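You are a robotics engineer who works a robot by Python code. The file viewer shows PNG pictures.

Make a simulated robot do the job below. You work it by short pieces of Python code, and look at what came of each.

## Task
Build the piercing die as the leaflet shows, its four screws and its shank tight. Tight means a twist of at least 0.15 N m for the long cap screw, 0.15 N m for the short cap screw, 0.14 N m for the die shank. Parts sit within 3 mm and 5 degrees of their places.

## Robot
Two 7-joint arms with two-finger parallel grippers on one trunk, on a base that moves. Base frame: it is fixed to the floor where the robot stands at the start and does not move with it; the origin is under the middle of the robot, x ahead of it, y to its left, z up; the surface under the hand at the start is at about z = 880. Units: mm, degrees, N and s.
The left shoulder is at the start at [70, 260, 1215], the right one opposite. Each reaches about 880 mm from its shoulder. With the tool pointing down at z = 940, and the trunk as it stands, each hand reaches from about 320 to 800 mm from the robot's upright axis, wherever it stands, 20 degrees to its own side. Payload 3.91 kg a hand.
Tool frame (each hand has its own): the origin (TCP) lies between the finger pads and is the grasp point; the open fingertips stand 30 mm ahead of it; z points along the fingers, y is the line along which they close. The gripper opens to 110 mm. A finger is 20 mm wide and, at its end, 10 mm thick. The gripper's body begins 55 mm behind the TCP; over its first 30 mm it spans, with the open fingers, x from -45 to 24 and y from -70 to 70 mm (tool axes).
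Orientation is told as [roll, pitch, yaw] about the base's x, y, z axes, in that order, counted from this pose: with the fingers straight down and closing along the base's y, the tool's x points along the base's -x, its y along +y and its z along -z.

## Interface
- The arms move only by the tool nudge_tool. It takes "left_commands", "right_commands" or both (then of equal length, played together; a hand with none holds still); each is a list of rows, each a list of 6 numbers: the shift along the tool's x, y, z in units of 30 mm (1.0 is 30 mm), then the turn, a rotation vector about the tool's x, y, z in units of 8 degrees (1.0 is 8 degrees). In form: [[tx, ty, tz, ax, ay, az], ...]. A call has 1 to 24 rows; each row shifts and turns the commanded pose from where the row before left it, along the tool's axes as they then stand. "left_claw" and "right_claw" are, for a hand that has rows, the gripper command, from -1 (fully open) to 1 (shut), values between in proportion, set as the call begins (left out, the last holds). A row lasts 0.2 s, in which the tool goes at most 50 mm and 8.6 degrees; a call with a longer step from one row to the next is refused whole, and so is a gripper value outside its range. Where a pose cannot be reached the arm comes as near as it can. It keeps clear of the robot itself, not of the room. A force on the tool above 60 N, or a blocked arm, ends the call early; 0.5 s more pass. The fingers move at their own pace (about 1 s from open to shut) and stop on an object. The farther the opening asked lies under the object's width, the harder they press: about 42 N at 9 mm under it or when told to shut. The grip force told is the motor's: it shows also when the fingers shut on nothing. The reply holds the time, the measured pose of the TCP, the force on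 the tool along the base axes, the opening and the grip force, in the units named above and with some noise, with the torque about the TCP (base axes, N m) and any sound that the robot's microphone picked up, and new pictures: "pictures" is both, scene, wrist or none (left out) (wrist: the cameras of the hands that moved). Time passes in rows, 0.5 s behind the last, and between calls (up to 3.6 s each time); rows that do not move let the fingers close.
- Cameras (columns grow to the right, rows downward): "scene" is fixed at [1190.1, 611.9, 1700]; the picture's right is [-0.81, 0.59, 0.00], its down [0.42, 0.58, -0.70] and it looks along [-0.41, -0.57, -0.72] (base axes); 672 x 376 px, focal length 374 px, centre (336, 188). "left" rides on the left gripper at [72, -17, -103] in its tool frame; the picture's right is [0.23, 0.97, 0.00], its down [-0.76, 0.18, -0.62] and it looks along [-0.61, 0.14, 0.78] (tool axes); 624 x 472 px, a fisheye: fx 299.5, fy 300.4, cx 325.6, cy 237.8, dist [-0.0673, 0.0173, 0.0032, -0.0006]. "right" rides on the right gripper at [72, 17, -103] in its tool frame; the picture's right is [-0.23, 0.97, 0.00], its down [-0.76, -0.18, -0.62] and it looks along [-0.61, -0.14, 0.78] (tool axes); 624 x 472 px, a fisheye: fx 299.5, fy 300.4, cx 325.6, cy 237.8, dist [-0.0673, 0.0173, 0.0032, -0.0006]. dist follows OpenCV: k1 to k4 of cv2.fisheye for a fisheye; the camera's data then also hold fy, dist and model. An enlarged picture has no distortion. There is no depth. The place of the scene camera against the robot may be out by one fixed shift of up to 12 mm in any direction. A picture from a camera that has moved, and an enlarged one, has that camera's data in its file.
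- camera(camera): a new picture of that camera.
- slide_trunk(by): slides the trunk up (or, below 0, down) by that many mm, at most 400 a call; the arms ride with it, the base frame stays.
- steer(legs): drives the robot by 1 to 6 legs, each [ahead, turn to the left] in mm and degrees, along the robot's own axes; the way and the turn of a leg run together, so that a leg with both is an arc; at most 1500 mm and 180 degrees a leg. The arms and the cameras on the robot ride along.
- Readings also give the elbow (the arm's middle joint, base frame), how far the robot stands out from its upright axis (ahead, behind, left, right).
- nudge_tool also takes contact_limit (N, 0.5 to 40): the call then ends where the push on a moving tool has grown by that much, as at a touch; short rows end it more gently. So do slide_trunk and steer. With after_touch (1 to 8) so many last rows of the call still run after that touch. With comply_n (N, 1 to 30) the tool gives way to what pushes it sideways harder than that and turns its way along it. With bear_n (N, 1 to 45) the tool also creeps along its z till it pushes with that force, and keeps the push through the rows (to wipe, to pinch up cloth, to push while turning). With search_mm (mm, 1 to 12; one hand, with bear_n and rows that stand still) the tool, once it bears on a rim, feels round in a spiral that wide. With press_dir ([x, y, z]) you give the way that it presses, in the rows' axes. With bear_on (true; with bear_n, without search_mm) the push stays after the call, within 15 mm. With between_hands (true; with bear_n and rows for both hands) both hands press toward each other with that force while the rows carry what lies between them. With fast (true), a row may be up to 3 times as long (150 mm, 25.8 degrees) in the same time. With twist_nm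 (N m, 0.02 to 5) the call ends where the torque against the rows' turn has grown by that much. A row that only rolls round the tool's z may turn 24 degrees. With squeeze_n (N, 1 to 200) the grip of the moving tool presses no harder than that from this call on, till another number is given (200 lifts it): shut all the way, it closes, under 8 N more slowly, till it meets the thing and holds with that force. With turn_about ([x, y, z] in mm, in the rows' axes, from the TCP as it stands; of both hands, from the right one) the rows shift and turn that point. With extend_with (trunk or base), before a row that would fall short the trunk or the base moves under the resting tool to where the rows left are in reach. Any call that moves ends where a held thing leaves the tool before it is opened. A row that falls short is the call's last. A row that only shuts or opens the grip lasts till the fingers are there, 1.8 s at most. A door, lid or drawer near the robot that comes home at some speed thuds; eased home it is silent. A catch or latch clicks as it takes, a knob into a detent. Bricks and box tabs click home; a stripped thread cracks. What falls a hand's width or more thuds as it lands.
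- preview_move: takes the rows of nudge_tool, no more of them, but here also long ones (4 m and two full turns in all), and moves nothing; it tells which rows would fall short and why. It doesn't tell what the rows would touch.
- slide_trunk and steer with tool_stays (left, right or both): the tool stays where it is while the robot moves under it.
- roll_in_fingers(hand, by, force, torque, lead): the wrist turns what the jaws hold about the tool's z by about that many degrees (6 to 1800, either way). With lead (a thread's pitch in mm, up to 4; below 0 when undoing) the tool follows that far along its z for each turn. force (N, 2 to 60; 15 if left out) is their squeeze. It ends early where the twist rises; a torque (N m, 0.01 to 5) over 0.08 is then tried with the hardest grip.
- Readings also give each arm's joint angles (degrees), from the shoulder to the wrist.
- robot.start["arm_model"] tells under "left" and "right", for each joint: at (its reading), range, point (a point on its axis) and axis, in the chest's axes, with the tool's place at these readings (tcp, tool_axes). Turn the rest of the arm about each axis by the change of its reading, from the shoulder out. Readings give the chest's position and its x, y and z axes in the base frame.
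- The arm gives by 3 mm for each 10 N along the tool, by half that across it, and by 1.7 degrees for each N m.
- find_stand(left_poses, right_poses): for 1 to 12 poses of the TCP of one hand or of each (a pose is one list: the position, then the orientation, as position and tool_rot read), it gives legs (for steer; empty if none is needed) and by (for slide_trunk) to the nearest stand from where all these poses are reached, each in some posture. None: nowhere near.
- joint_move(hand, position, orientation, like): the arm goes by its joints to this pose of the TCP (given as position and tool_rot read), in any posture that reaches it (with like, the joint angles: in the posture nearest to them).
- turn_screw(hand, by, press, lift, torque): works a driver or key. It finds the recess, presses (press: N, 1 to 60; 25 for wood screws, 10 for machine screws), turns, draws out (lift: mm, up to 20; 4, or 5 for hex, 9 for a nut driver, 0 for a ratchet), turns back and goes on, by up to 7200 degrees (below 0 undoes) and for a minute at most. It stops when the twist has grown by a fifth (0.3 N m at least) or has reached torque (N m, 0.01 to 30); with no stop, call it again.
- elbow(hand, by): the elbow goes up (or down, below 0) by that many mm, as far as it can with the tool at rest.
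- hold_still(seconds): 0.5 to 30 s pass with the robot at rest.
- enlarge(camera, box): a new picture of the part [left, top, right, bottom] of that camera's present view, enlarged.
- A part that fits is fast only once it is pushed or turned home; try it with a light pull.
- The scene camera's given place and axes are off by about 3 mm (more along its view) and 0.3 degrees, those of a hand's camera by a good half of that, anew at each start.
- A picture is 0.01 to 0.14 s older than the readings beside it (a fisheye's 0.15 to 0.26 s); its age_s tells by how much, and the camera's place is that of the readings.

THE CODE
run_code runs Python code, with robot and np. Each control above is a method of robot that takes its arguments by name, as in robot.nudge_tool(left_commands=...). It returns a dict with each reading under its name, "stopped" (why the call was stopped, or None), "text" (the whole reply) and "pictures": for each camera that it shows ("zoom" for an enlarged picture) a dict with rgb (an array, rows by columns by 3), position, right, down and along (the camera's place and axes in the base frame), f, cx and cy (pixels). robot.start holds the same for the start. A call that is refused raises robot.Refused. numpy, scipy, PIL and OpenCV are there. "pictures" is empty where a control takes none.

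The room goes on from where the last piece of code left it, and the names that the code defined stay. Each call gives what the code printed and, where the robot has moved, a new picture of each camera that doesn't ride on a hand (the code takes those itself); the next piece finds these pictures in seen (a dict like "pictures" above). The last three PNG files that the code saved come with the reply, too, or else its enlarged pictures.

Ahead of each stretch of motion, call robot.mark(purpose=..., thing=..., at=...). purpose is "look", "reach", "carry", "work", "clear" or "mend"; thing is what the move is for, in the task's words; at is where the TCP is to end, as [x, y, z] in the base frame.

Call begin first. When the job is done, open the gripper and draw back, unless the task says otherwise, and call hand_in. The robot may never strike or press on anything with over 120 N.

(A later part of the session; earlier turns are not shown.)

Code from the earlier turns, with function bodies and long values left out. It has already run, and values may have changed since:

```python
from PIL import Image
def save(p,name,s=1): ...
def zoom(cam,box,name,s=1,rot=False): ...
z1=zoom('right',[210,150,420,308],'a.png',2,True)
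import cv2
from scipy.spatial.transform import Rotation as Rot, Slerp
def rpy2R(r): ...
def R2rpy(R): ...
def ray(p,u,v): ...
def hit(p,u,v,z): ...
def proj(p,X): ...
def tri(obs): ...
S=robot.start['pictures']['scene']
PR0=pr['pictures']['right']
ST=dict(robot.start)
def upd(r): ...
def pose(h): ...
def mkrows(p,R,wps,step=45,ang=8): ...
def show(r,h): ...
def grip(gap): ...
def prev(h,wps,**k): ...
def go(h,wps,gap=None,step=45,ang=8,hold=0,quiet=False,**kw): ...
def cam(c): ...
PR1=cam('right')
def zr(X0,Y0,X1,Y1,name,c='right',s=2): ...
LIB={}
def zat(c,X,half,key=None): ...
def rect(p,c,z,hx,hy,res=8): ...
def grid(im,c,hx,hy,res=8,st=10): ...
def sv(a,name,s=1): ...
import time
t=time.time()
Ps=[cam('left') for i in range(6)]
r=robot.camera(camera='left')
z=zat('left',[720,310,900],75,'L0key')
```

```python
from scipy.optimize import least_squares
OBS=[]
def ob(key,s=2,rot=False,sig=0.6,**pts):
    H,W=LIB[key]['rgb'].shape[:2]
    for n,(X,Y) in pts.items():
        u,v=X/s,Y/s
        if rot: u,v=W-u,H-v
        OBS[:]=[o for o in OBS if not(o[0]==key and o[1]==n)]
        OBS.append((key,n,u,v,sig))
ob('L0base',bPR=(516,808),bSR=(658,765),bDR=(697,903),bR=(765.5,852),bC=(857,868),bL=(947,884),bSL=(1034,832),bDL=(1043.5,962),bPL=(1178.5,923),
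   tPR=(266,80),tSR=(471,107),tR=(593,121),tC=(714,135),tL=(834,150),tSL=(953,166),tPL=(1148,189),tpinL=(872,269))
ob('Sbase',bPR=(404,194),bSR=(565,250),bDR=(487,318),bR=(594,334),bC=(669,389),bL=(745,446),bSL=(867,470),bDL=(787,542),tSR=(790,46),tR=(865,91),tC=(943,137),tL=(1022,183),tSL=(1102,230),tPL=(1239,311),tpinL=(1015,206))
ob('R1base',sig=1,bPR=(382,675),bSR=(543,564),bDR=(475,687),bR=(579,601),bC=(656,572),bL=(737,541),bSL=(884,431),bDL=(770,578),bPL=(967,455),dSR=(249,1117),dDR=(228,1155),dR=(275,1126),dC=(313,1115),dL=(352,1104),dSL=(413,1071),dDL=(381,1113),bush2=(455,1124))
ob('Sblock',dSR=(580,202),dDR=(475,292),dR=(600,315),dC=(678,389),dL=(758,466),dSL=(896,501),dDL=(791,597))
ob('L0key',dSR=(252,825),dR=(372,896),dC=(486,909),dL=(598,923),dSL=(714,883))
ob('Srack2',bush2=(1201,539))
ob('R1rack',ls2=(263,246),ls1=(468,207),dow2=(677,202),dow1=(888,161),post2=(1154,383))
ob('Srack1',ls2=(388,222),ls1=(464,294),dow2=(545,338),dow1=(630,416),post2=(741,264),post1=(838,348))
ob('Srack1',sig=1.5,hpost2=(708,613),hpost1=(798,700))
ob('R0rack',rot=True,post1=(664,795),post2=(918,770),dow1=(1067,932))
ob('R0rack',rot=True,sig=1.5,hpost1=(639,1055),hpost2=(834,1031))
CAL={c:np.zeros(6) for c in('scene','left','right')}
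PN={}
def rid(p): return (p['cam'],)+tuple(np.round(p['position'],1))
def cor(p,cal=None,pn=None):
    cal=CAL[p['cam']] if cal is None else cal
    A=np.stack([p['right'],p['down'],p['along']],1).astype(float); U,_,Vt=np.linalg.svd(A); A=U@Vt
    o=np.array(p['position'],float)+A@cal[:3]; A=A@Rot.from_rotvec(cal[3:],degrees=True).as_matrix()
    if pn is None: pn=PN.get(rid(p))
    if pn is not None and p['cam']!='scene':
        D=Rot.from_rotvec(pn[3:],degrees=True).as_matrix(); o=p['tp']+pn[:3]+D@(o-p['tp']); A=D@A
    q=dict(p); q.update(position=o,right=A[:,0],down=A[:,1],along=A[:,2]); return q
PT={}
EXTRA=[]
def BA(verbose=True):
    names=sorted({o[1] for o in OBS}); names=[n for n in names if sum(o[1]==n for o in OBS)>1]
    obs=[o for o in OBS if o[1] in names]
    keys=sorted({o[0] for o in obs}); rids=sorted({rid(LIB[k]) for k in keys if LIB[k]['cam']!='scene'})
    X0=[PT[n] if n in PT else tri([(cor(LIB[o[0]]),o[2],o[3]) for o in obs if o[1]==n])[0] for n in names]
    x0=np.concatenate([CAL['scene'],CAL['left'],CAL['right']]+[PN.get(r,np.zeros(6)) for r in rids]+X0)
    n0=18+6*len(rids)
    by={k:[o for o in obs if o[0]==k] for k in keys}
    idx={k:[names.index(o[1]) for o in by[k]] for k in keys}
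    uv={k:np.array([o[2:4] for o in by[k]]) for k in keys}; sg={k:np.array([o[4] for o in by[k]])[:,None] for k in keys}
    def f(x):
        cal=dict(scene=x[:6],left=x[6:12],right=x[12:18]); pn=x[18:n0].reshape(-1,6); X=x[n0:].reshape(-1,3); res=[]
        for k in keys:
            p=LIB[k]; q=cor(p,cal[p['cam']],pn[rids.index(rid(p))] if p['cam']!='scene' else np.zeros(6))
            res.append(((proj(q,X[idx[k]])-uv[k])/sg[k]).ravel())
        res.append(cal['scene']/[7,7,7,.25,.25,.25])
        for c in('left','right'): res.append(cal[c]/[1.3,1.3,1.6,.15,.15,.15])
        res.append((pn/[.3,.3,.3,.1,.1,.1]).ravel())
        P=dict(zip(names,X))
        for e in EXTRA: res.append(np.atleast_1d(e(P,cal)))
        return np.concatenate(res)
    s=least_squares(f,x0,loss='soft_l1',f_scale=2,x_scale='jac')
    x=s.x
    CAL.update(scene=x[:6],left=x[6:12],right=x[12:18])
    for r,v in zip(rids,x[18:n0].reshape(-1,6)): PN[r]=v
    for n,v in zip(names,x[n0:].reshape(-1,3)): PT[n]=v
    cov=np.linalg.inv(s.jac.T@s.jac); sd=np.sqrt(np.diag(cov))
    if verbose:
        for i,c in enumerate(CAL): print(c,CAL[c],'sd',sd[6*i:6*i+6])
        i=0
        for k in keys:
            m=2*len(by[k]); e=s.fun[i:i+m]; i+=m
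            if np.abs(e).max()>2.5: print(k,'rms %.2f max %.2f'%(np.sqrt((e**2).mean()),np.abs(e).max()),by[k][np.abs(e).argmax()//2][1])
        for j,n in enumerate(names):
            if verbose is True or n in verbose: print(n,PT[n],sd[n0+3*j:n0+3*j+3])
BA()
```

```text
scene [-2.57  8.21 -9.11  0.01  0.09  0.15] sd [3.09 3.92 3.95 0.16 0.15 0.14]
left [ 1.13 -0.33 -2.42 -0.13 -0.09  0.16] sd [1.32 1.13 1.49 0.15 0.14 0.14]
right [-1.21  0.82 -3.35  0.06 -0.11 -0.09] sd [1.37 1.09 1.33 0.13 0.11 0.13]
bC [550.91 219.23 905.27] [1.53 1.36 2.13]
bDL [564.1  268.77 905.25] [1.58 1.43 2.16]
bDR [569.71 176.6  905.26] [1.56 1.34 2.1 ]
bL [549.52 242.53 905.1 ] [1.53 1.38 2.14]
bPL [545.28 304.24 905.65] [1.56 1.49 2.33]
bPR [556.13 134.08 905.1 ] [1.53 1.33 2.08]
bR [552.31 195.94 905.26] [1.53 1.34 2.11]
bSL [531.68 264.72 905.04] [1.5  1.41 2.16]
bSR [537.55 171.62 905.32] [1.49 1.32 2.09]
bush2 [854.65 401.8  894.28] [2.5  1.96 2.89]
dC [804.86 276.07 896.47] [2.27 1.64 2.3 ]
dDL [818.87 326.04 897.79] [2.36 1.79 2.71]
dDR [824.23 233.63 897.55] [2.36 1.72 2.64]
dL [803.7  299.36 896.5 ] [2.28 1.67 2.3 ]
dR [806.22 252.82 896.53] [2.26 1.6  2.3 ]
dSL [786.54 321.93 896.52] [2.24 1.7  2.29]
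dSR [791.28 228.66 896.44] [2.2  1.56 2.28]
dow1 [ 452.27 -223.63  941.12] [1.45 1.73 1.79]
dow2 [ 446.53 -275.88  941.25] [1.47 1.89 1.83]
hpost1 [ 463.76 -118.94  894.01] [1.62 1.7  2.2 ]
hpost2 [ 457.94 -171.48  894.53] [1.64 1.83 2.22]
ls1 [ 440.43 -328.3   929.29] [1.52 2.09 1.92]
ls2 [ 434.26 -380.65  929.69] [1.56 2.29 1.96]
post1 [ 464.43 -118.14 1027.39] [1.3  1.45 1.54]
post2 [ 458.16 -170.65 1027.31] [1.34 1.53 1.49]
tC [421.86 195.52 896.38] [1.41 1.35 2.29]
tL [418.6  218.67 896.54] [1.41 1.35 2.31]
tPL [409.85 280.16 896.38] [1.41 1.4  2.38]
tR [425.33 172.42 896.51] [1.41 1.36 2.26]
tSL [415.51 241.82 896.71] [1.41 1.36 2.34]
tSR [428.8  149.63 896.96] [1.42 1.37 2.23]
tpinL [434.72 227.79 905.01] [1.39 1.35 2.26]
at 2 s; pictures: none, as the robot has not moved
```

```python
PR0['cam']='right';PR0['tp'],PR0['tR']=np.array(robot.start['right_position']),rpy2R(robot.start['right_tool_rot'])
S['cam']='scene'; Sc=cor(S)
for X,Y in[(890,50),(890,68),(845,88),(845,105),(365,232),(372,243),(640,66),(118,395)]: print('floor',X,Y,hit(PR0,X/2,Y/2,0))
for X,Y in[(1168,115),(640,140),(300,285),(88,435)]: print('edge',hit(PR0,X/2,Y/2,880))
PR1['cam']='right';PR1['tp'],PR1['tR']=pose('right')
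print('leaf top L',tri([(cor(PR1),(1248-285)/2,(944-600)/2),(cor(LIB['Srack1']),558/2,456/2)]))
print('leaf top R',tri([(cor(PR1),(1248-838)/2,(944-490)/2),(Sc,273,57)]))
k=cor(LIB['Sblue'])
for n,(X,Y,z) in dict(yC=(450,241,891),yS1=(553,179,891),yS2=(343,307,891),yP1=(547,223,891),yP2=(351,260,891),sC=(847,484,895),sD1=(794,382,895),sD2=(969,531,895),sS1=(722,432,895),sS2=(898,587,895),bush1=(638,579,896)).items(): print(n,hit(k,X/2,Y/2,z))
k=cor(LIB['Srack2'])
for n,(X,Y,z) in dict(ss1=(518,222,894),ss2=(621,332,894),p1=(731,448,894),p2=(847,577,894),p3=(972,709,894),sh=(422,112,894)).items(): print(n,hit(k,X/2,Y/2,z))
AM=robot.start['arm_model']
def fk(h,q,full=False):
    m=AM[h]; R=np.eye(3); t=np.zeros(3); pts=[]; axs=[]
    for i in range(7):
        a=np.array(m['axis'][i]); a=a/np.linalg.norm(a); p=np.array(m['point'][i])
        pts.append(R@p+t); axs.append(R@a)
        D=Rot.from_rotvec(a*np.radians(q[i]-m['at'][i])).as_matrix()
        t=t+R@(p-D@p); R=R@D
    P=R@np.array(m['tcp'])+t; A=R@np.array(m['tool_axes']).T
    return (P,A,np.array(pts),np.array(axs)) if full else (P,A)
P,A=fk('right',ST['right_joint angles']); print(P+ST['chest position'],R2rpy(A),ST['right_position'],ST['right_joint angles'],ST['chest position'],ST['right_elbow'])
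for h in('left','right'):
    p=np.array(AM[h]['point']); print(np.linalg.norm(np.diff(p,axis=0),axis=1))
```

```text
floor 890 50 [290.37 482.9    0.  ]
floor 890 68 [334.68 474.82   0.  ]
floor 845 88 [378.47 357.91   0.  ]
floor 845 105 [419.07 350.71   0.  ]
floor 365 232 [ 434.14 -793.4     0.  ]
floor 372 243 [ 468.17 -786.27    0.  ]
floor 640 66 [261.82 -68.31   0.  ]
floor 118 395 [  505.28 -2110.43     0.  ]
edge [337.3  424.81 880.  ]
edge [346.81 -72.99 880.  ]
edge [ 366.6 -379.9  880. ]
edge [ 394.76 -864.    880.  ]
leaf top L (array([ 675.93,    3.64, 1143.42]), [0.39, 0.39])
leaf top R (array([ 692.05, -426.52, 1136.91]), [5.69, 5.69])
yC [ 897.94 -228.44  891.  ]
yS1 [ 852.43 -235.9   891.  ]
yS2 [ 943.79 -220.25  891.  ]
yP1 [ 865.51 -216.44  891.  ]
yP2 [ 930.83 -240.25  891.  ]
sC [848.25 -42.36 895.  ]
sD1 [837.67 -92.84 895.  ]
sD2 [827.28  -1.4  895.  ]
sS1 [869.42 -87.01 895.  ]
sS2 [858.98   5.24 895.  ]
bush1 [924.9  -45.87 896.  ]
ss1 [960.56 190.42 894.  ]
ss2 [956.06 242.9  894.  ]
p1 [951.25 295.15 894.  ]
p2 [947.77 348.5  894.  ]
p3 [942.98 400.6  894.  ]
sh [963.43 135.96 894.  ]
[ 420.18 -196.14 1251.59] [  0.14 -40.1    0.17] [419.7, -196.3, 1249.8] [153.7, 30.1, -104.3, 142.2, -72.4, 10.7, -158.9] [0.3, -0.7, 1215.9] [229.4, -422.7, 1520.7]
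[ 72.4  113.56 266.67 234.1   77.54  55.  ]
[ 72.4  113.45 266.68 234.13  77.55  55.  ]
at 2 s; pictures: none, as the robot has not moved
```

```python
_=zoom('scene',[400,0,660,240],'a.png',2)
_=zoom('scene',[340,220,560,376],'b.png',2)
_=zoom('scene',[60,40,260,260],'c.png',2)
for n,ps in dict(yellow=[[898,-228,915,0,0,-180]],rack2=[[963,136,940,0,0,-90],[943,400,940,0,0,-90]],block=[[805,276,915,0,0,-90]],bush1=[[925,-46,915,0,0,-90]]).items():
    print(n,robot.find_stand(left_poses=ps)['text'])
print(robot.find_stand(right_poses=[[898,-228,915,0,0,-180]])['text'])
```

```text
yellow legs: [[0.0, -26.6], [167.7, 0.0], [0.0, -33.4]]
by: 0.0
rack2 legs: [[0.0, 26.6], [167.7, 0.0], [0.0, -86.6]]
by: -100.0
block legs: [[150.0, 0.0], [0.0, -15.0]]
by: 0.0
bush1 legs: [[150.0, 0.0], [0.0, -60.0]]
by: 0.0
legs: [[150.0, 0.0], [0.0, 30.0]]
by: -100.0
at 2 s; pictures: scene, a.png, b.png, c.png
```

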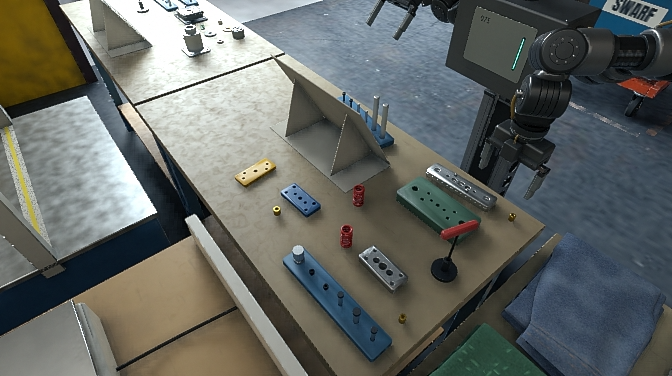

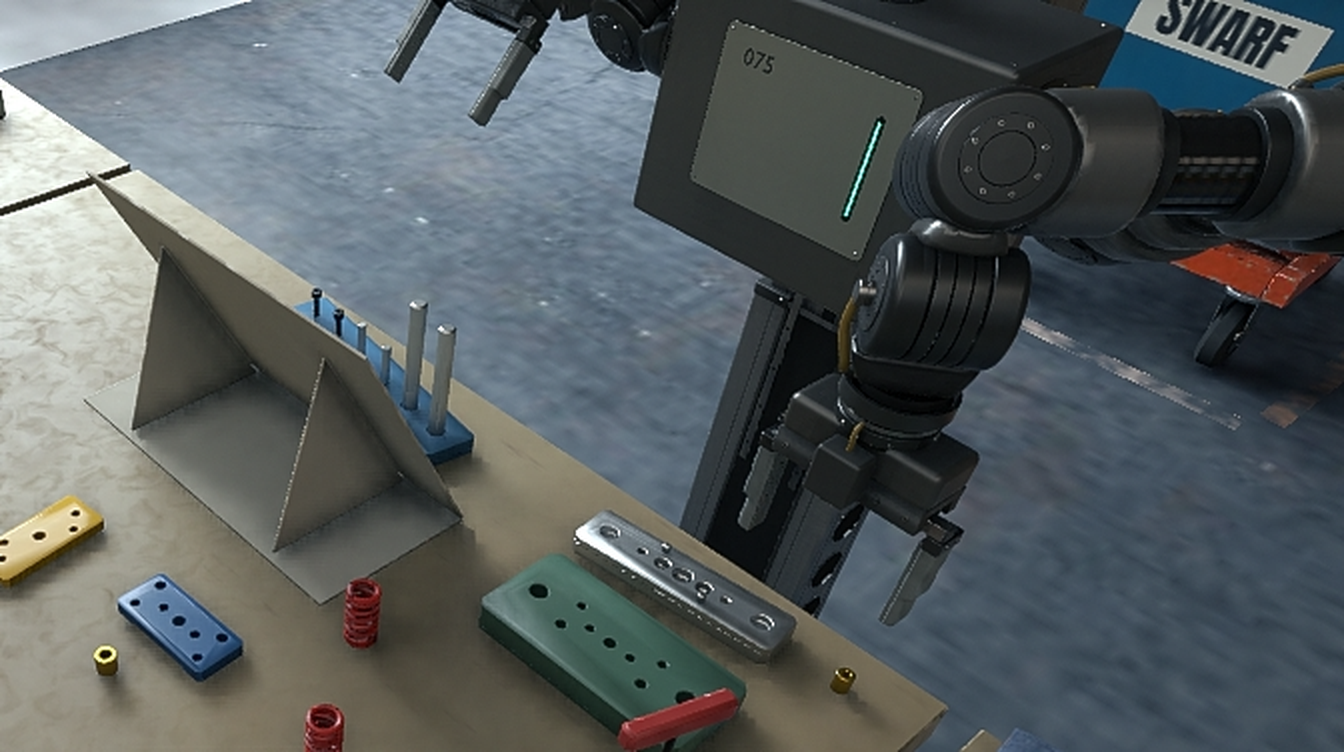

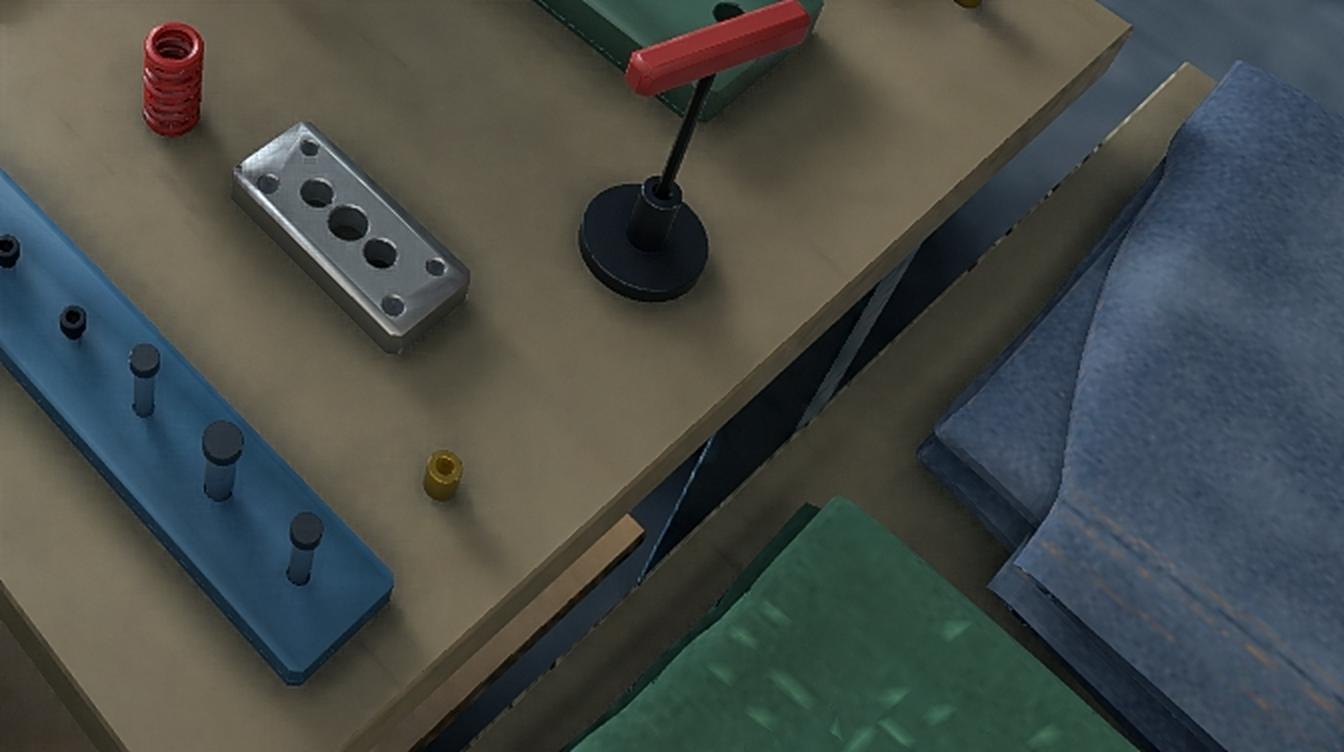

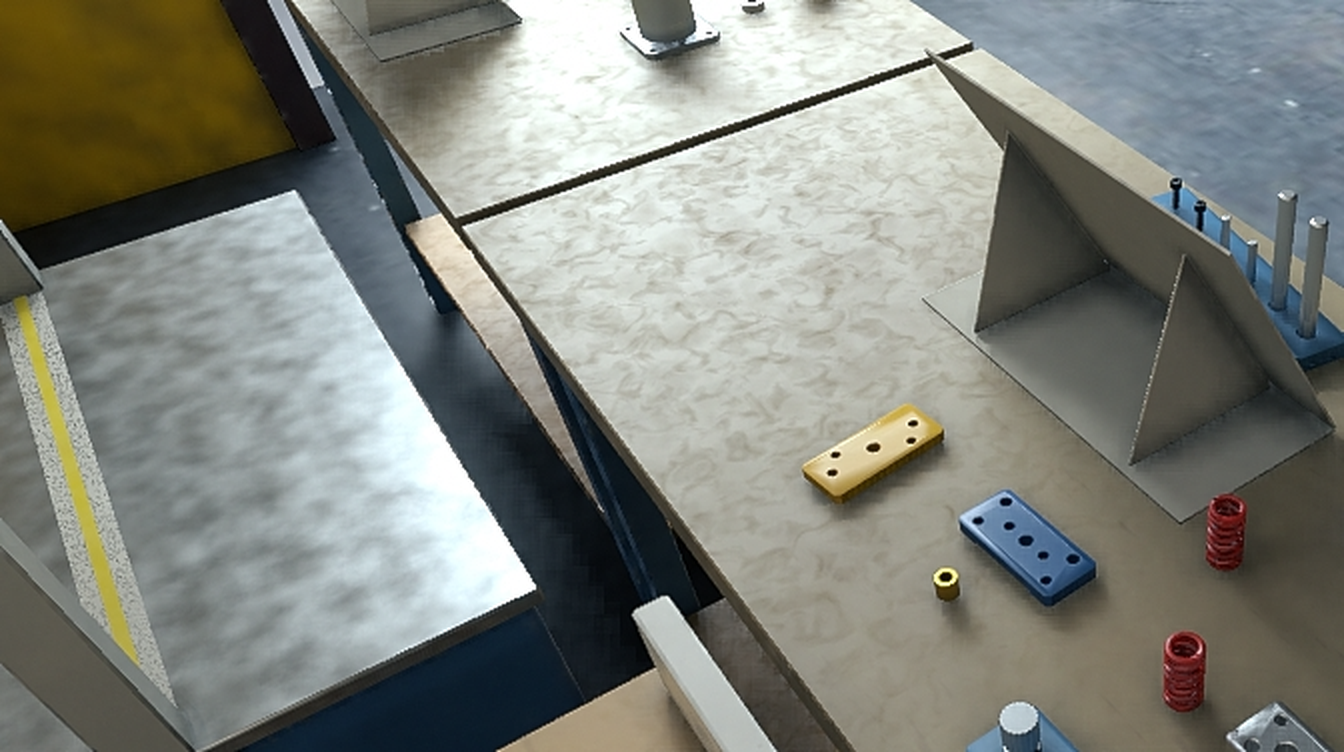

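```python
zz=robot.enlarge(camera='scene',box=[340,220,560,376])['pictures']['zoom']; zz=dict(zz,cam='scene')
for z in (150,200,250,300): print('shelf corner',hit(cor(zz),630/2,515/2,z))
def rodr(a,t):
    K=np.array([[0,-a[2],a[1]],[a[2],0,-a[0]],[-a[1],a[0],0]]); return np.eye(3)+np.sin(t)*K+(1-np.cos(t))*K@K
AMn={h:dict(a=np.array([np.array(a)/np.linalg.norm(a) for a in AM[h]['axis']]),p=np.array(AM[h]['point']),at=np.array(AM[h]['at']),lo=np.array(AM[h]['range'])[:,0],hi=np.array(AM[h]['range'])[:,1],tcp=np.array(AM[h]['tcp']),A=np.array(AM[h]['tool_axes']).T) for h in AM}
def fk(h,q):
    m=AMn[h]; R=np.eye(3); t=np.zeros(3); pts=[]; axs=[]
    for i in range(7):
        a=m['a'][i]; p=m['p'][i]; pts.append(R@p+t); axs.append(R@a)
        D=rodr(a,np.radians(q[i]-m['at'][i])); t=t+R@(p-D@p); R=R@D
    return R@m['tcp']+t,R@m['A'],np.array(pts),np.array(axs)
for h in('left',):
    for j4 in (2,10,20,30,45,60,90,120,135,144):
        q=AMn[h]['at'].copy(); q[3]=j4; _,_,pts,_=fk(h,q); print(j4,np.linalg.norm(pts[5]-pts[1]).round(0),end='; ')
```

```text
shelf corner [435.6  329.19 150.  ]
shelf corner [460.22 338.58 200.  ]
shelf corner [484.85 347.96 250.  ]
shelf corner [509.47 357.35 300.  ]
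2 625.0; 10 627.0; 20 626.0; 30 620.0; 45 603.0; 60 576.0; 90 497.0; 120 390.0; 135 330.0; 144 293.0;
at 2 s; pictures: 053_zoom.png
```

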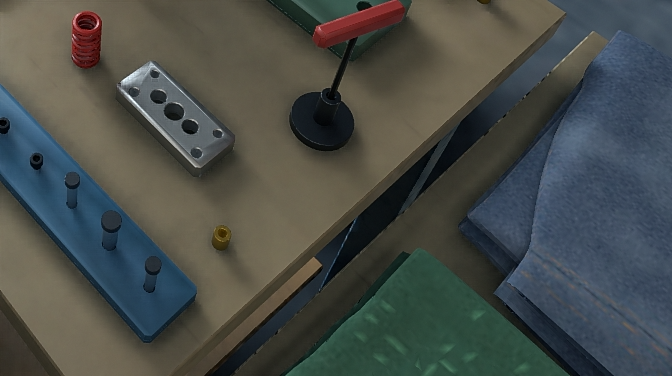

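```python
def ik(h,P,A,q0,iters=60,marg=2):
    m=AMn[h]; q=np.array(q0,float); lo=m['lo']+marg; hi=m['hi']-marg; lo[4]=m['lo'][4]+.3; hi[4]=m['hi'][4]-.3; q=np.clip(q,lo,hi)
    for it in range(iters):
        p,R,pts,ax=fk(h,q); ep=P-p; er=Rot.from_matrix(A@R.T).as_rotvec()*300
        e=np.r_[ep,er]; n=np.linalg.norm(e)
        if n<.2: break
        J=np.vstack([np.cross(ax,p-pts).T,ax.T*300]); act=np.ones(7)
        if n>100: e=e*100/n
        for k in range(3):
            Ja=J*act; dq=np.degrees(Ja.T@np.linalg.solve(Ja@Ja.T+200*np.eye(6),e))
            bad=((q<=lo+1e-6)&(dq<0))|((q>=hi-1e-6)&(dq>0))
            if not bad.any(): break
            act[bad]=0
        q=np.clip(q+dq,lo,hi)
    return q,n
def tochest(P,A,st):
    Rz=Rot.from_euler('z',st[2],degrees=True).as_matrix()
    return Rz.T@(np.array(P,float)-[st[0],st[1],1215+st[3]]),Rz.T@A
def reach(h,P,yaw,st,pitch=0):
    Pc,Ac=tochest(P,rpy2R([0,pitch,0]) if yaw is None else Rot.from_euler('z',yaw,degrees=True).as_matrix()@rpy2R([0,pitch,0]),st)
    best=None
    for q0 in (AMn[h]['at'],np.r_[95,20,AMn[h]['at'][2]*.8,40,-30,50,AMn[h]['at'][6]]):
        q0=np.array(q0,float); y=(yaw or 0)-st[2]
        q0[6]+= y if h=='left' else -y
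        m=AMn[h]; sl,sh=m['lo'][6],m['hi'][6]; m['lo'][6],m['hi'][6]=-999,999
        q,n=ik(h,Pc,Ac,q0); m['lo'][6],m['hi'][6]=sl,sh
        if best is None or n<best[1]: best=(q,n)
        if n<.5: break
    return best
T=dict(dow2=[446,-276,955],ls2=[434,-381,950],post1=[464,-118,1040],bDL=[564,269,950],bDR=[570,177,950],bPL=[545,304,1040],bPR=[556,134,1040],block=[805,276,912],bush3=[400,361,920],bush2=[855,402,920],bush1=[925,-46,920],strip=[848,-42,912],spr2=[832,160,950],top=[422,195,912],p3=[943,401,960],sh=[963,136,950],yel=[898,-228,912])
for h,st in [('left',(4,0,0,0)),('right',(4,0,0,0)),('left',(150,0,0,0)),('right',(150,0,0,0)),('left',(150,0,-15,0)),('left',(150,0,-30,0)),('left',(150,0,-30,-100)),('left',(150,0,-45,-50)),('right',(60,0,15,0)),('right',(100,0,0,100))]:
    print(h,st,' '.join('%s:%d'%(n,reach(h,P,-90,st)[1]) for n,P in T.items()))
```

```text
left (4, 0, 0, 0) dow2:105 ls2:301 post1:0 bDL:0 bDR:0 bPL:0 bPR:0 block:137 bush3:0 bush2:204 bush1:442 strip:442 spr2:197 top:0 p3:295 sh:404 yel:256
right (4, 0, 0, 0) dow2:0 ls2:0 post1:0 bDL:161 bDR:130 bPL:183 bPR:26 block:232 bush3:230 bush2:341 bush1:395 strip:246 spr2:176 top:43 p3:382 sh:258 yel:244
left (150, 0, 0, 0) dow2:118 ls2:202 post1:0 bDL:0 bDR:0 bPL:0 bPR:0 block:0 bush3:55 bush2:10 bush1:96 strip:44 spr2:0 top:44 p3:166 sh:102 yel:176
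right (150, 0, 0, 0) dow2:48 ls2:34 post1:6 bDL:99 bDR:28 bPL:126 bPR:0 block:179 bush3:191 bush2:287 bush1:152 strip:36 spr2:102 top:66 p3:312 sh:156 yel:53
left (150, 0, -15, 0) dow2:41 ls2:120 post1:0 bDL:4 bDR:0 bPL:24 bPR:2 block:0 bush3:86 bush2:0 bush1:100 strip:0 spr2:0 top:98 p3:49 sh:92 yel:95
left (150, 0, -30, 0) dow2:0 ls2:37 post1:0 bDL:47 bDR:46 bPL:127 bPR:61 block:0 bush3:70 bush2:0 bush1:0 strip:0 spr2:0 top:140 p3:2 sh:0 yel:101
left (150, 0, -30, -100) dow2:0 ls2:35 post1:0 bDL:91 bDR:56 bPL:107 bPR:39 block:0 bush3:92 bush2:1 bush1:0 strip:0 spr2:0 top:212 p3:17 sh:0 yel:118
left (150, 0, -45, -50) dow2:0 ls2:0 post1:14 bDL:54 bDR:109 bPL:228 bPR:105 block:0 bush3:47 bush2:0 bush1:0 strip:0 spr2:18 top:169 p3:23 sh:0 yel:0
right (60, 0, 15, 0) dow2:27 ls2:14 post1:0 bDL:23 bDR:0 bPL:47 bPR:0 block:117 bush3:93 bush2:218 bush1:174 strip:30 spr2:201 top:0 p3:264 sh:274 yel:86
right (100, 0, 0, 100) dow2:0 ls2:0 post1:0 bDL:120 bDR:81 bPL:128 bPR:0 block:203 bush3:274 bush2:313 bush1:235 strip:145 spr2:132 top:48 p3:343 sh:200 yel:329
at 2 s; pictures: none, as the robot has not moved
```

```python
def RZ(a): return Rot.from_euler('z',a,degrees=True).as_matrix()
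def Y(yaw): return rpy2R([0,0,yaw])
def stand(): 
    s=ST['robot x, y, heading']; return (s[0],s[1],s[2],ST['chest position'][2]-1215)
def virt(P,A,st):
    Pc,Ac=tochest(P,A,st); s=stand()
    return RZ(s[2])@Pc+[s[0],s[1],1215+s[3]],RZ(s[2])@Ac
def pv(h,wps,st=None):
    p,R=pose(h); w=[virt(a,b,st) if st is not None else (a,b) for a,b in wps]
    rows=mkrows(p,R,w,step=2000,ang=170)
    return robot.preview_move(**{h+'_commands':rows})['text']
t=time.time()
for st in [(150,0,0,0),(150,0,-25,0)]:
    for n in ['bPL','bDR','top','bush3','block','bush2','strip','bush1','sh','p3','dow2']:
        P=np.array(T[n]); print(st,n,pv('left',[(P+[0,0,100],Y(-90)),(P,Y(-90))],st))
print(time.time()-t)
```

```text
(150, 0, 0, 0) bPL every row is in reach
(150, 0, 0, 0) bDR every row is in reach
(150, 0, 0, 0) top left hand would fall short: row 1, 2 (row 1: joint 3, 4 at its end (1 is at the shoulder); short by 93.0 mm and 27.0 degrees; the last pose is in reach with the trunk moved by 100.0 mm; with extend_with the robot looks for a place from which the rows are in reach)
(150, 0, 0, 0) bush3 left hand would fall short: row 1, 2 (row 1: joint 3, 4 at its end (1 is at the shoulder); short by 90.0 mm and 28.0 degrees; the last pose is in reach with the trunk moved by 100.0 mm; with extend_with the robot looks for a place from which the rows are in reach)
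(150, 0, 0, 0) block every row is in reach
(150, 0, 0, 0) bush2 left hand would fall short: row 1, 2 (row 1: joint 3 at its end (1 is at the shoulder); short by 26.0 mm and 10.0 degrees; another posture of the arm reaches the last pose; with extend_with the robot looks for a place from which the rows are in reach)
(150, 0, 0, 0) strip left hand would fall short: row 1, 2 (row 1: joint 3 at its end (1 is at the shoulder); short by 82.0 mm and 16.0 degrees; no clear posture reaches the last pose from here; it does with the base 100.0 mm ahead and 0.0 to the left; it does with the tool turned by [0.0, -30.0, 0.0] degrees about the base axes; with extend_with the robot looks for a place from which the rows are in reach)
(150, 0, 0, 0) bush1 left hand would fall short: row 1, 2 (row 1: joint 3 at its end (1 is at the shoulder); short by 175.0 mm and 33.0 degrees; no clear posture reaches the last pose from here; it does with the base 200.0 mm ahead and 0.0 to the left; with extend_with the robot looks for a place from which the rows are in reach)
(150, 0, 0, 0) sh left hand would fall short: row 1, 2 (row 1: joint 3 at its end (1 is at the shoulder); short by 154.0 mm and 38.0 degrees; no clear posture reaches the last pose from here; it does with the base 200.0 mm ahead and 0.0 to the left; with extend_with the robot looks for a place from which the rows are in reach)
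(150, 0, 0, 0) p3 left hand would fall short: row 1, 2 (row 1: joint 3 at its end (1 is at the shoulder); short by 125.0 mm and 40.0 degrees; no clear posture reaches the last pose from here; it does with the base 200.0 mm ahead and 0.0 to the left; with extend_with the robot looks for a place from which the rows are in reach)
(150, 0, 0, 0) dow2 left hand would fall short: row 1, 2 (row 1: the arm would meet the other arm; short by 202.0 mm and 27.0 degrees; no clear posture reaches the last pose from here; with extend_with the robot looks for a place from which the rows are in reach)
(150, 0, -25, 0) bPL left hand would fall short: row 1, 2 (row 1: joint 1, 5 at its end (1 is at the shoulder); short by 73.0 mm and 15.0 degrees; the last pose is in reach with the trunk moved by -150.0 mm; with extend_with the robot looks for a place from which the rows are in reach)
(150, 0, -25, 0) bDR left hand would fall short: row 1, 2 (row 1: joint 4 at its end (1 is at the shoulder); short by 36.0 mm and 10.0 degrees; the last pose is in reach with the trunk moved by 50.0 mm; with extend_with the robot looks for a place from which the rows are in reach)
(150, 0, -25, 0) top left hand would fall short: row 1, 2 (row 1: joint 3, 4 at its end (1 is at the shoulder); short by 188.0 mm and 32.0 degrees; the last pose is in reach with the trunk moved by 150.0 mm; with extend_with the robot looks for a place from which the rows are in reach)
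(150, 0, -25, 0) bush3 left hand would fall short: row 1, 2 (row 1: joint 3, 4 at its end (1 is at the shoulder); short by 256.0 mm and 36.0 degrees; the last pose is in reach with the trunk moved by 150.0 mm; with extend_with the robot looks for a place from which the rows are in reach)
(150, 0, -25, 0) block every row is in reach
(150, 0, -25, 0) bush2 every row is in reach
(150, 0, -25, 0) strip every row is in reach
(150, 0, -25, 0) bush1 left hand would fall short: row 1, 2 (row 1: joint 3 at its end (1 is at the shoulder); short by 26.0 mm and 7.0 degrees; another posture of the arm reaches the last pose; with extend_with the robot looks for a place from which the rows are in reach)
(150, 0, -25, 0) sh left hand would fall short: row 1, 2 (row 1: joint 3 at its end (1 is at the shoulder); short by 25.0 mm and 7.0 degrees; another posture of the arm reaches the last pose; with extend_with the robot looks for a place from which the rows are in reach)
(150, 0, -25, 0) p3 left hand would fall short: row 1, 2 (row 1: joint 3, 5 at its end (1 is at the shoulder); short by 51.0 mm and 9.0 degrees; another posture of the arm reaches the last pose; with extend_with the robot looks for a place from which the rows are in reach)
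(150, 0, -25, 0) dow2 left hand would fall short: row 1, 2 (row 1: the arm would meet the other arm; short by 45.0 mm and 6.0 degrees; the last pose is in reach with the trunk moved by 50.0 mm; with extend_with the robot looks for a place from which the rows are in reach)
6.5152201652526855
at 2 s; pictures: scene
```

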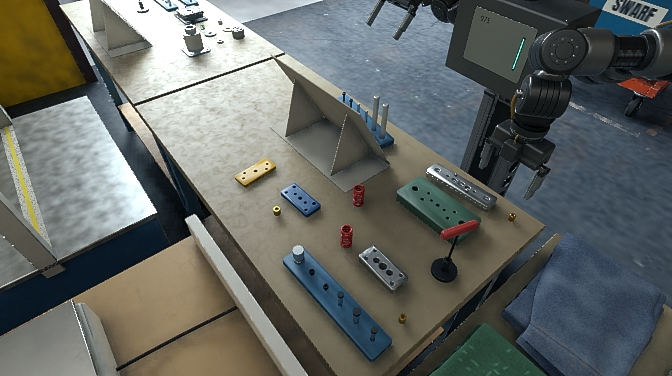

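```python
from scipy.spatial import cKDTree
def sample(h,N,seed=0):
    m=AMn[h]; rng=np.random.default_rng(seed)
    lo=m['lo'].copy(); hi=m['hi'].copy(); lo[0]=-20
    q=rng.uniform(lo,hi,(N,7)); R=np.tile(np.eye(3),(N,1,1)); t=np.zeros((N,3))
    def step(i,R,t,q):
        D=Rot.from_rotvec(np.radians(q[:,i]-m['at'][i])[:,None]*m['a'][i]).as_matrix(); p=m['p'][i]
        return R@D,t+np.einsum('nij,nj->ni',R,p-D@p)
    for i in range(3): R,t=step(i,R,t,q)
    E=R@m['p'][3]+t
    R,t=step(3,R,t,q)
    a6=m['a'][5]; b6=np.cross(m['a'][4],a6)
    th=np.degrees(np.arctan2(-(R@a6)[:,2],(R@b6)[:,2])); q[:,4]=(m['at'][4]+th+90)%180-90
    R,t=step(4,R,t,q)
    W=R@m['p'][5]+t
    z0=m['A'][:,2]; z1=np.cross(m['a'][5],z0)
    q[:,5]=(m['at'][5]+np.degrees(np.arctan2(-(R@z1)[:,2],-(R@z0)[:,2]))+180)%360-180
    R,t=step(5,R,t,q)
    xa=R@m['A'][:,0]; yaw=np.degrees(np.arctan2(-xa[:,1],-xa[:,0])); q[:,6]=m['at'][6]
    mg=np.minimum(q-m['lo'],m['hi']-q)[:,:6]
    ok=(mg.min(1)>0)&(W[:,0]>50)&(W[:,2]>-400)&(W[:,2]<250)
    return q[ok],W[ok]-[0,0,190],E[ok],mg[ok],yaw[ok]
WS={h:[np.concatenate(x) for x in zip(*[sample(h,1000000,s) for s in range(4)])] for h in('left','right')}
print([len(WS[h][0]) for h in WS])
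import matplotlib; matplotlib.use('Agg'); import matplotlib.pyplot as plt
q,W,E,mg,yw=WS['left']
fig,ax=plt.subplots(2,4,figsize=(18,12))
for r,fam in enumerate((q[:,2]<-40,q[:,2]>=-40)):
  for a,z in zip(ax[r],(-150,-250,-350,-450)):
    s=fam&(np.abs(W[:,2]-z)<15); mm=mg[s].min(1); o=np.argsort(mm)
    sc=a.scatter(-W[s][o,1],W[s][o,0],c=mm[o],s=14,vmin=0,vmax=30); a.set_aspect('equal'); a.set_title('tcp z rel chest %d'%z); a.grid(); a.set_xlim(-900,450); a.set_ylim(0,800)
plt.tight_layout(); plt.savefig('a.png',dpi=80)
```

```text
[794657, 794707]
Traceback (most recent call last):
  File "code17", line 26, in <module>
    import matplotlib; matplotlib.use('Agg'); import matplotlib.pyplot as plt
    ^^^^^^^^^^^^^^^^^
ModuleNotFoundError: No module named 'matplotlib'
at 2 s; pictures: none, as the robot has not moved
```

```python
q,W,E,mg,yw=WS['left']; mm=mg.min(1)
rows=[]
for fam in (q[:,2]<-40,q[:,2]>=-40):
    ims=[]
    for z in (-130,-230,-330,-450):
        s=fam&(np.abs(W[:,2]-z)<20); G=np.zeros((40,55))
        i=((800-W[s,0])//20).astype(int); j=((700-W[s,1])//20).astype(int); k=(i>=0)&(i<40)&(j>=0)&(j<55)
        np.maximum.at(G,(i[k],j[k]),mm[s][k])
        im=cv2.applyColorMap(np.clip(G*255/30,0,255).astype(np.uint8),cv2.COLORMAP_JET)[:,:,::-1].copy(); im[G==0]=0
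        im=cv2.resize(im,None,fx=7,fy=7,interpolation=cv2.INTER_NEAREST)
        for x in range(0,801,100): cv2.line(im,(0,int((800-x)*.35)),(400,int((800-x)*.35)),(90,90,90),1); cv2.putText(im,str(x),(0,int((800-x)*.35)),0,.35,(255,255,255))
        for y in range(-400,701,100): cv2.line(im,(int((700-y)*.35),0),(int((700-y)*.35),300),(90,90,90),1); cv2.putText(im,str(y),(int((700-y)*.35)-10,10),0,.3,(255,255,255))
        cv2.putText(im,'z%d'%z,(320,270),0,.5,(255,255,255))
        ims.append(im)
    rows+= [np.hstack(ims[:2]),np.hstack(ims[2:])]
sv(np.vstack(rows),'a.png',1.4)
```

```text
at 2 s; pictures: a.png
```

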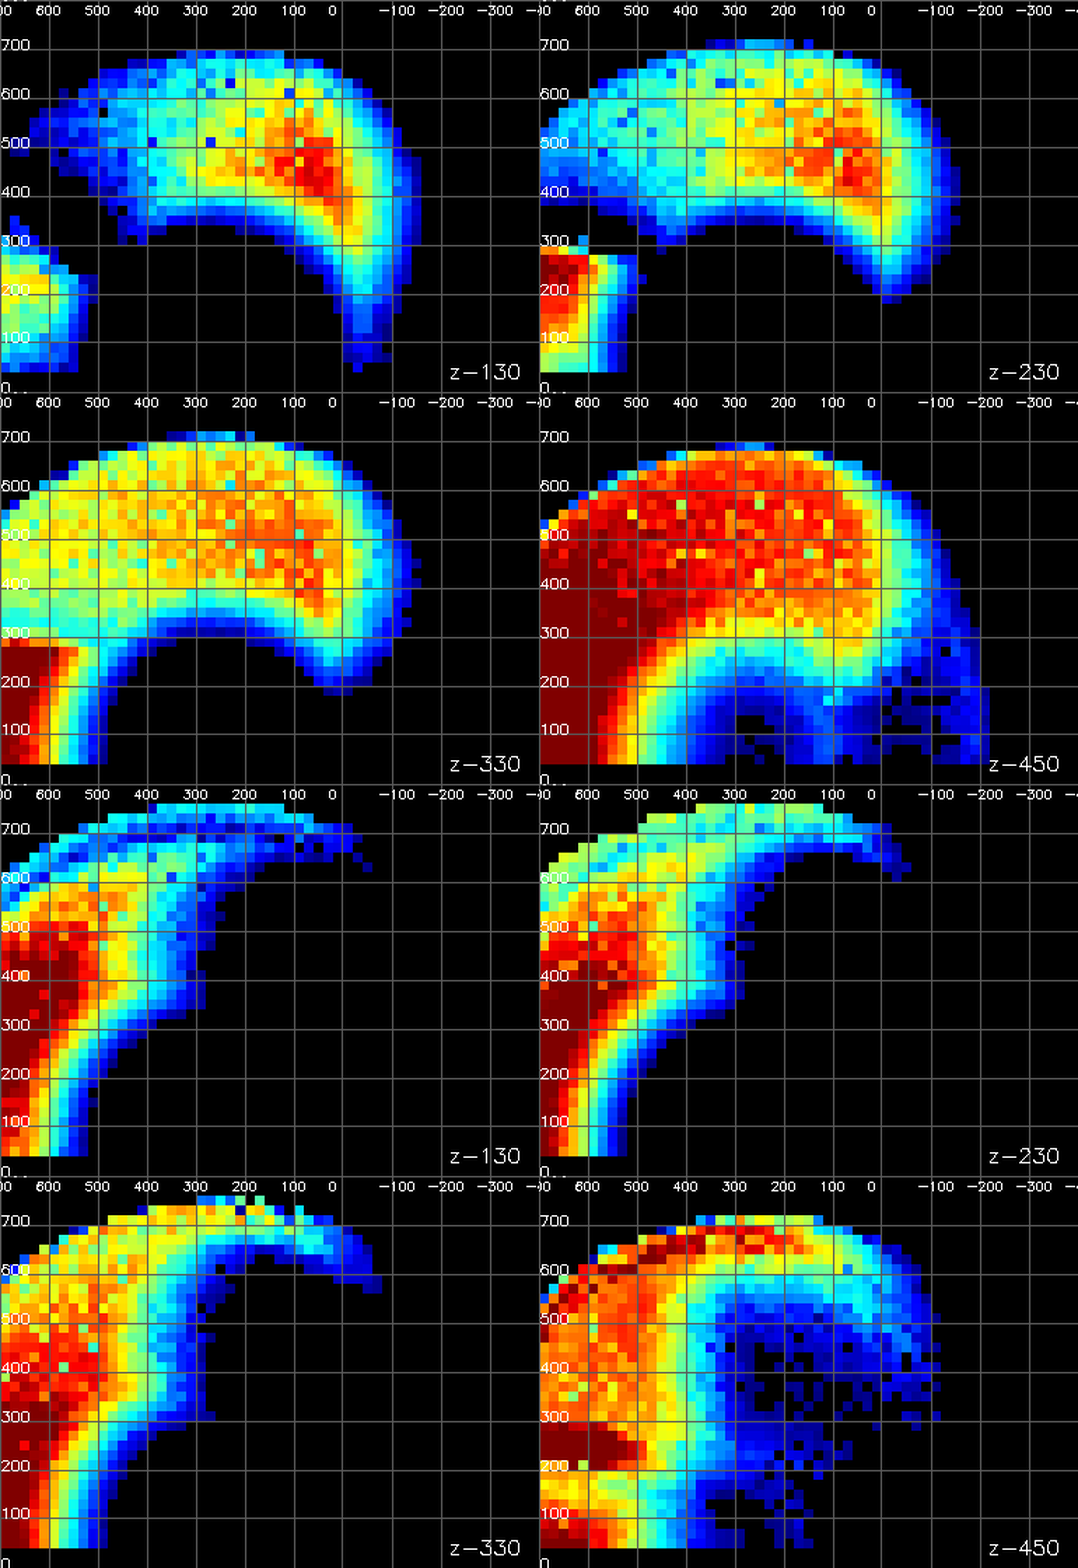

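```python
TREE={h:cKDTree(WS[h][1]) for h in WS}
def margin(h,P,st,r=18):
    Pc,_=tochest(P,np.eye(3),st); i=np.array(TREE[h].query_ball_point(Pc,r),int)
    if len(i): i=i[WS[h][0][i,2]<-40]
    return int(WS[h][3][i].min(1).max()) if len(i) else -1
def smooth(p,R,wps,step=40,ang=8,rad=40,ease=True):
    """wps: (pos,R or None[,corner radius]); corners rounded; eased ends"""
    P=[np.array(p,float)];Rs=[R];rs=[0]
    for w in wps:
        P.append(np.array(w[0],float)); Rs.append(w[1] if w[1] is not None else Rs[-1]); rs.append(w[2] if len(w)>2 else rad)
    pts=[P[0]];us=[0.]
    for i in range(1,len(P)):
        a=P[i]-P[i-1];la=max(np.linalg.norm(a),1e-6)
        if i<len(P)-1:
            b=P[i+1]-P[i];lb=max(np.linalg.norm(b),1e-6);ra=min(rs[i],la*(1 if i==1 else .5)*.98);rb=min(rs[i],lb*(1 if i==len(P)-2 else .5)*.98)
            A=P[i]-a/la*ra;B=P[i]+b/lb*rb;ua=i-ra/la;ub=i+rb/lb
            p0,u0=pts[-1],us[-1]
            for t in np.linspace(0,1,31)[1:]: pts.append(p0+(A-p0)*t);us.append(u0+(ua-u0)*t)
            for t in np.linspace(0,1,21)[1:]: pts.append((1-t)**2*A+2*t*(1-t)*P[i]+t*t*B);us.append((1-t)**2*ua+2*t*(1-t)*i+t*t*ub)
        else:
            p0,u0=pts[-1],us[-1]
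            for t in np.linspace(0,1,31)[1:]: pts.append(p0+(P[i]-p0)*t);us.append(u0+(i-u0)*t)
    pts=np.array(pts);us=np.clip(np.array(us),0,len(P)-1);sl=Slerp(np.arange(len(P)),Rot.from_matrix(np.array(Rs)))
    RR=sl(us);da=np.degrees((RR[:-1].inv()*RR[1:]).magnitude());ds=np.linalg.norm(np.diff(pts,axis=0),axis=1)
    c=np.r_[0,np.cumsum(np.maximum(ds/step,da/ang)+1e-9)]
    n=int(np.ceil(c[-1]+(1 if ease and c[-1]>1.5 else 0)));n=max(n,1)
    w=np.ones(n)
    if ease and c[-1]>1.5 and n>=3: w[0]=.6;w[-1]=.4
    s=np.cumsum(w)/w.sum()*c[-1]
    out=[]
    for x in s:
        out.append((np.array([np.interp(x,c,pts[:,k]) for k in range(3)]),sl(np.interp(x,c,us)).as_matrix()))
    return out
def rowsfor(h,wps,step=42,ang=8.2,rad=40,ease=True):
    p,R=pose(h); return mkrows(p,R,smooth(p,R,wps,step,ang,rad,ease),49.5,8.55)
def flow(h,wps,gap=None,step=42,ang=8.2,rad=40,hold=0,quiet=False,check=True,ease=True,**kw):
    rows=rowsfor(h,wps,step,ang,rad,ease)+[[0.]*6]*hold
    if check and len(rows)<=24:
        t=robot.preview_move(**{h+'_commands':rows})['text']
        if not t.startswith('every row'): print('NOT MOVED:',t); raise RuntimeError('short')
    if len(rows)>24: print('rows',len(rows))
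    while rows:
        a={h+'_commands':rows[:24]}; rows=rows[24:]
        if gap is not None: a[h+'_claw']=grip(gap)
        r=upd(robot.nudge_tool(**a,**kw))
        if r['stopped']: break
    if not quiet: show(r,h); print('    q',np.array(r[h+'_joint angles']),'chest z',r['chest position'][2])
    return r
for st in [(4,0,25,150),(4,0,30,150),(4,0,33,170),(4,0,36,150)]:
    print(st,[margin('right',P,st) for P in ([452,-224,956],[452,-224,1020],[446,-276,956],[446,-276,1020],[520,-200,1045],[570,177,1010],[564,269,1010],[564,269,950])])
st=(4,0,32,160)
print(pv('right',[([452,-224,1060],Y(-96)),([452,-224,956],Y(-96)),([452,-224,1010],Y(-96)),([520,-200,1045],Y(-96)),([564,269,1020],Y(-90)),([564,269,950],Y(-90))],st))
```

```text
(4, 0, 25, 150) [18, 8, 17, 10, 15, 21, 9, 6]
(4, 0, 30, 150) [15, 4, 16, 8, 15, 22, 17, 17]
(4, 0, 33, 170) [16, 7, 17, 9, 15, 24, 22, 20]
(4, 0, 36, 150) [12, 3, 13, 6, 12, 24, 20, 24]
right hand would fall short: row 1, 2, 3, 4, 5 (row 1: joint 1, 4 at its end (1 is at the shoulder); short by 422.0 mm and 124.0 degrees; another posture of the arm reaches the last pose; with extend_with the robot looks for a place from which the rows are in reach)
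at 2 s; pictures: scene
```

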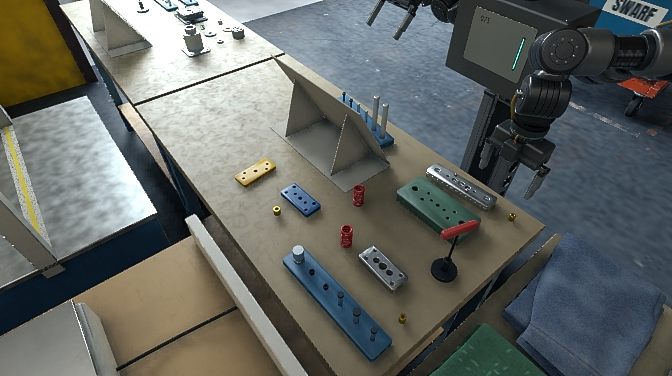

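```python
for st in [(4,0,26,200),(-25,0,33,170),(-25,0,33,210),(-40,0,36,180),(-50,0,40,180)]:
    w=[([560,-100,1200],Y(-50)),([475,-230,1060],Y(-96)),([452,-224,1020],Y(-96)),([452,-224,956],Y(-96)),([452,-224,1010],Y(-96)),([520,-200,1045],Y(-96)),([530,-50,1045],Y(-96)),([564,269,1020],Y(-90)),([564,269,950],Y(-90)),([564,269,1020],Y(-90)),([530,-50,1045],Y(-96)),([520,-250,1045],Y(-96)),([446,-276,1020],Y(-96)),([446,-276,956],Y(-96))]
    print(st,[margin('right',P,st) for P,_ in w]); print('   ',pv('right',w,st))
```

```text
(4, 0, 26, 200) [17, 14, 15, 23, 15, 19, 23, 10, 0, 10, 23, 20, 15, 24]
    right hand would fall short: row 9 (row 9: joint 2, 3 at its end (1 is at the shoulder); short by 19.0 mm and 0.0 degrees; another posture of the arm reaches the last pose; with extend_with the robot looks for a place from which the rows are in reach)
(-25, 0, 33, 170) [12, 12, 12, 21, 14, 16, 20, 19, 19, 19, 20, 12, 14, 21]
    every row is in reach
(-25, 0, 33, 210) [13, 17, 17, 26, 18, 22, 21, 20, 13, 20, 21, 21, 18, 28]
    every row is in reach
(-40, 0, 36, 180) [9, 11, 15, 23, 16, 15, 20, 22, 23, 22, 20, 15, 17, 25]
    every row is in reach
(-50, 0, 40, 180) [6, 15, 15, 24, 16, 17, 20, 21, 23, 21, 20, 24, 17, 25]
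    every row is in reach
at 2 s; pictures: scene
```

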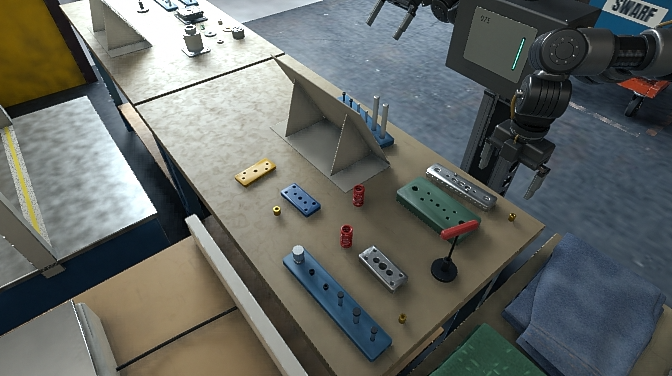

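```python
robot.mark(purpose='reach',thing='dowel pin',at=[452,-224,957])
r=upd(robot.slide_trunk(by=190)); show(r,'right')
r=upd(robot.steer(legs=[[-32,35]])); show(r,'right'); print(r['robot x, y, heading'],r['chest position'])
w=[([520,-100,1230],Y(-50),80),([456,-228,1080],Y(-96)),([452,-224,1015],Y(-96))]
flow('right',w,gap=32)
z=zat('right',[452,-224,935],70,'R2dow'); sv(z['rgb'],'a.png',2)
sv(cam('right')['rgb'],'b.png',2)
```

```text
right t 4.6 p [ 420.6 -196.  1440.6] rot [ -0.1 -40.    0.2] F [ 0.  -0.2  0.1] T [-0.05 -0.01  0.  ] gap 109.9 gf 0.1 stopped None
right t 7.2 p [ 424.9   77.6 1441.3] rot [ -0.1 -40.1  35.9] F [0.2 0.2 0.6] T [ 0.01 -0.02 -0.01] gap 109.9 gf 0.1 stopped None
[-27.7, -9.9, 36.0] [-30.2, -9.3, 1404.6]
right t 11.7 p [ 451.6 -225.5 1014.6] rot [  0.1  -0.2 -95.9] F [ 0.9 -0.6  0.4] T [0.01 0.01 0.02] gap 32.2 gf 0.1 stopped None
    right joints allow a turn about the tool's z of: [260.0, -80.0]
    q [  93.2   81.5 -127.9  132.6  -62.8  -22.4  -93. ] chest z 1401.0
at 12 s; pictures: scene, a.png, b.png
```

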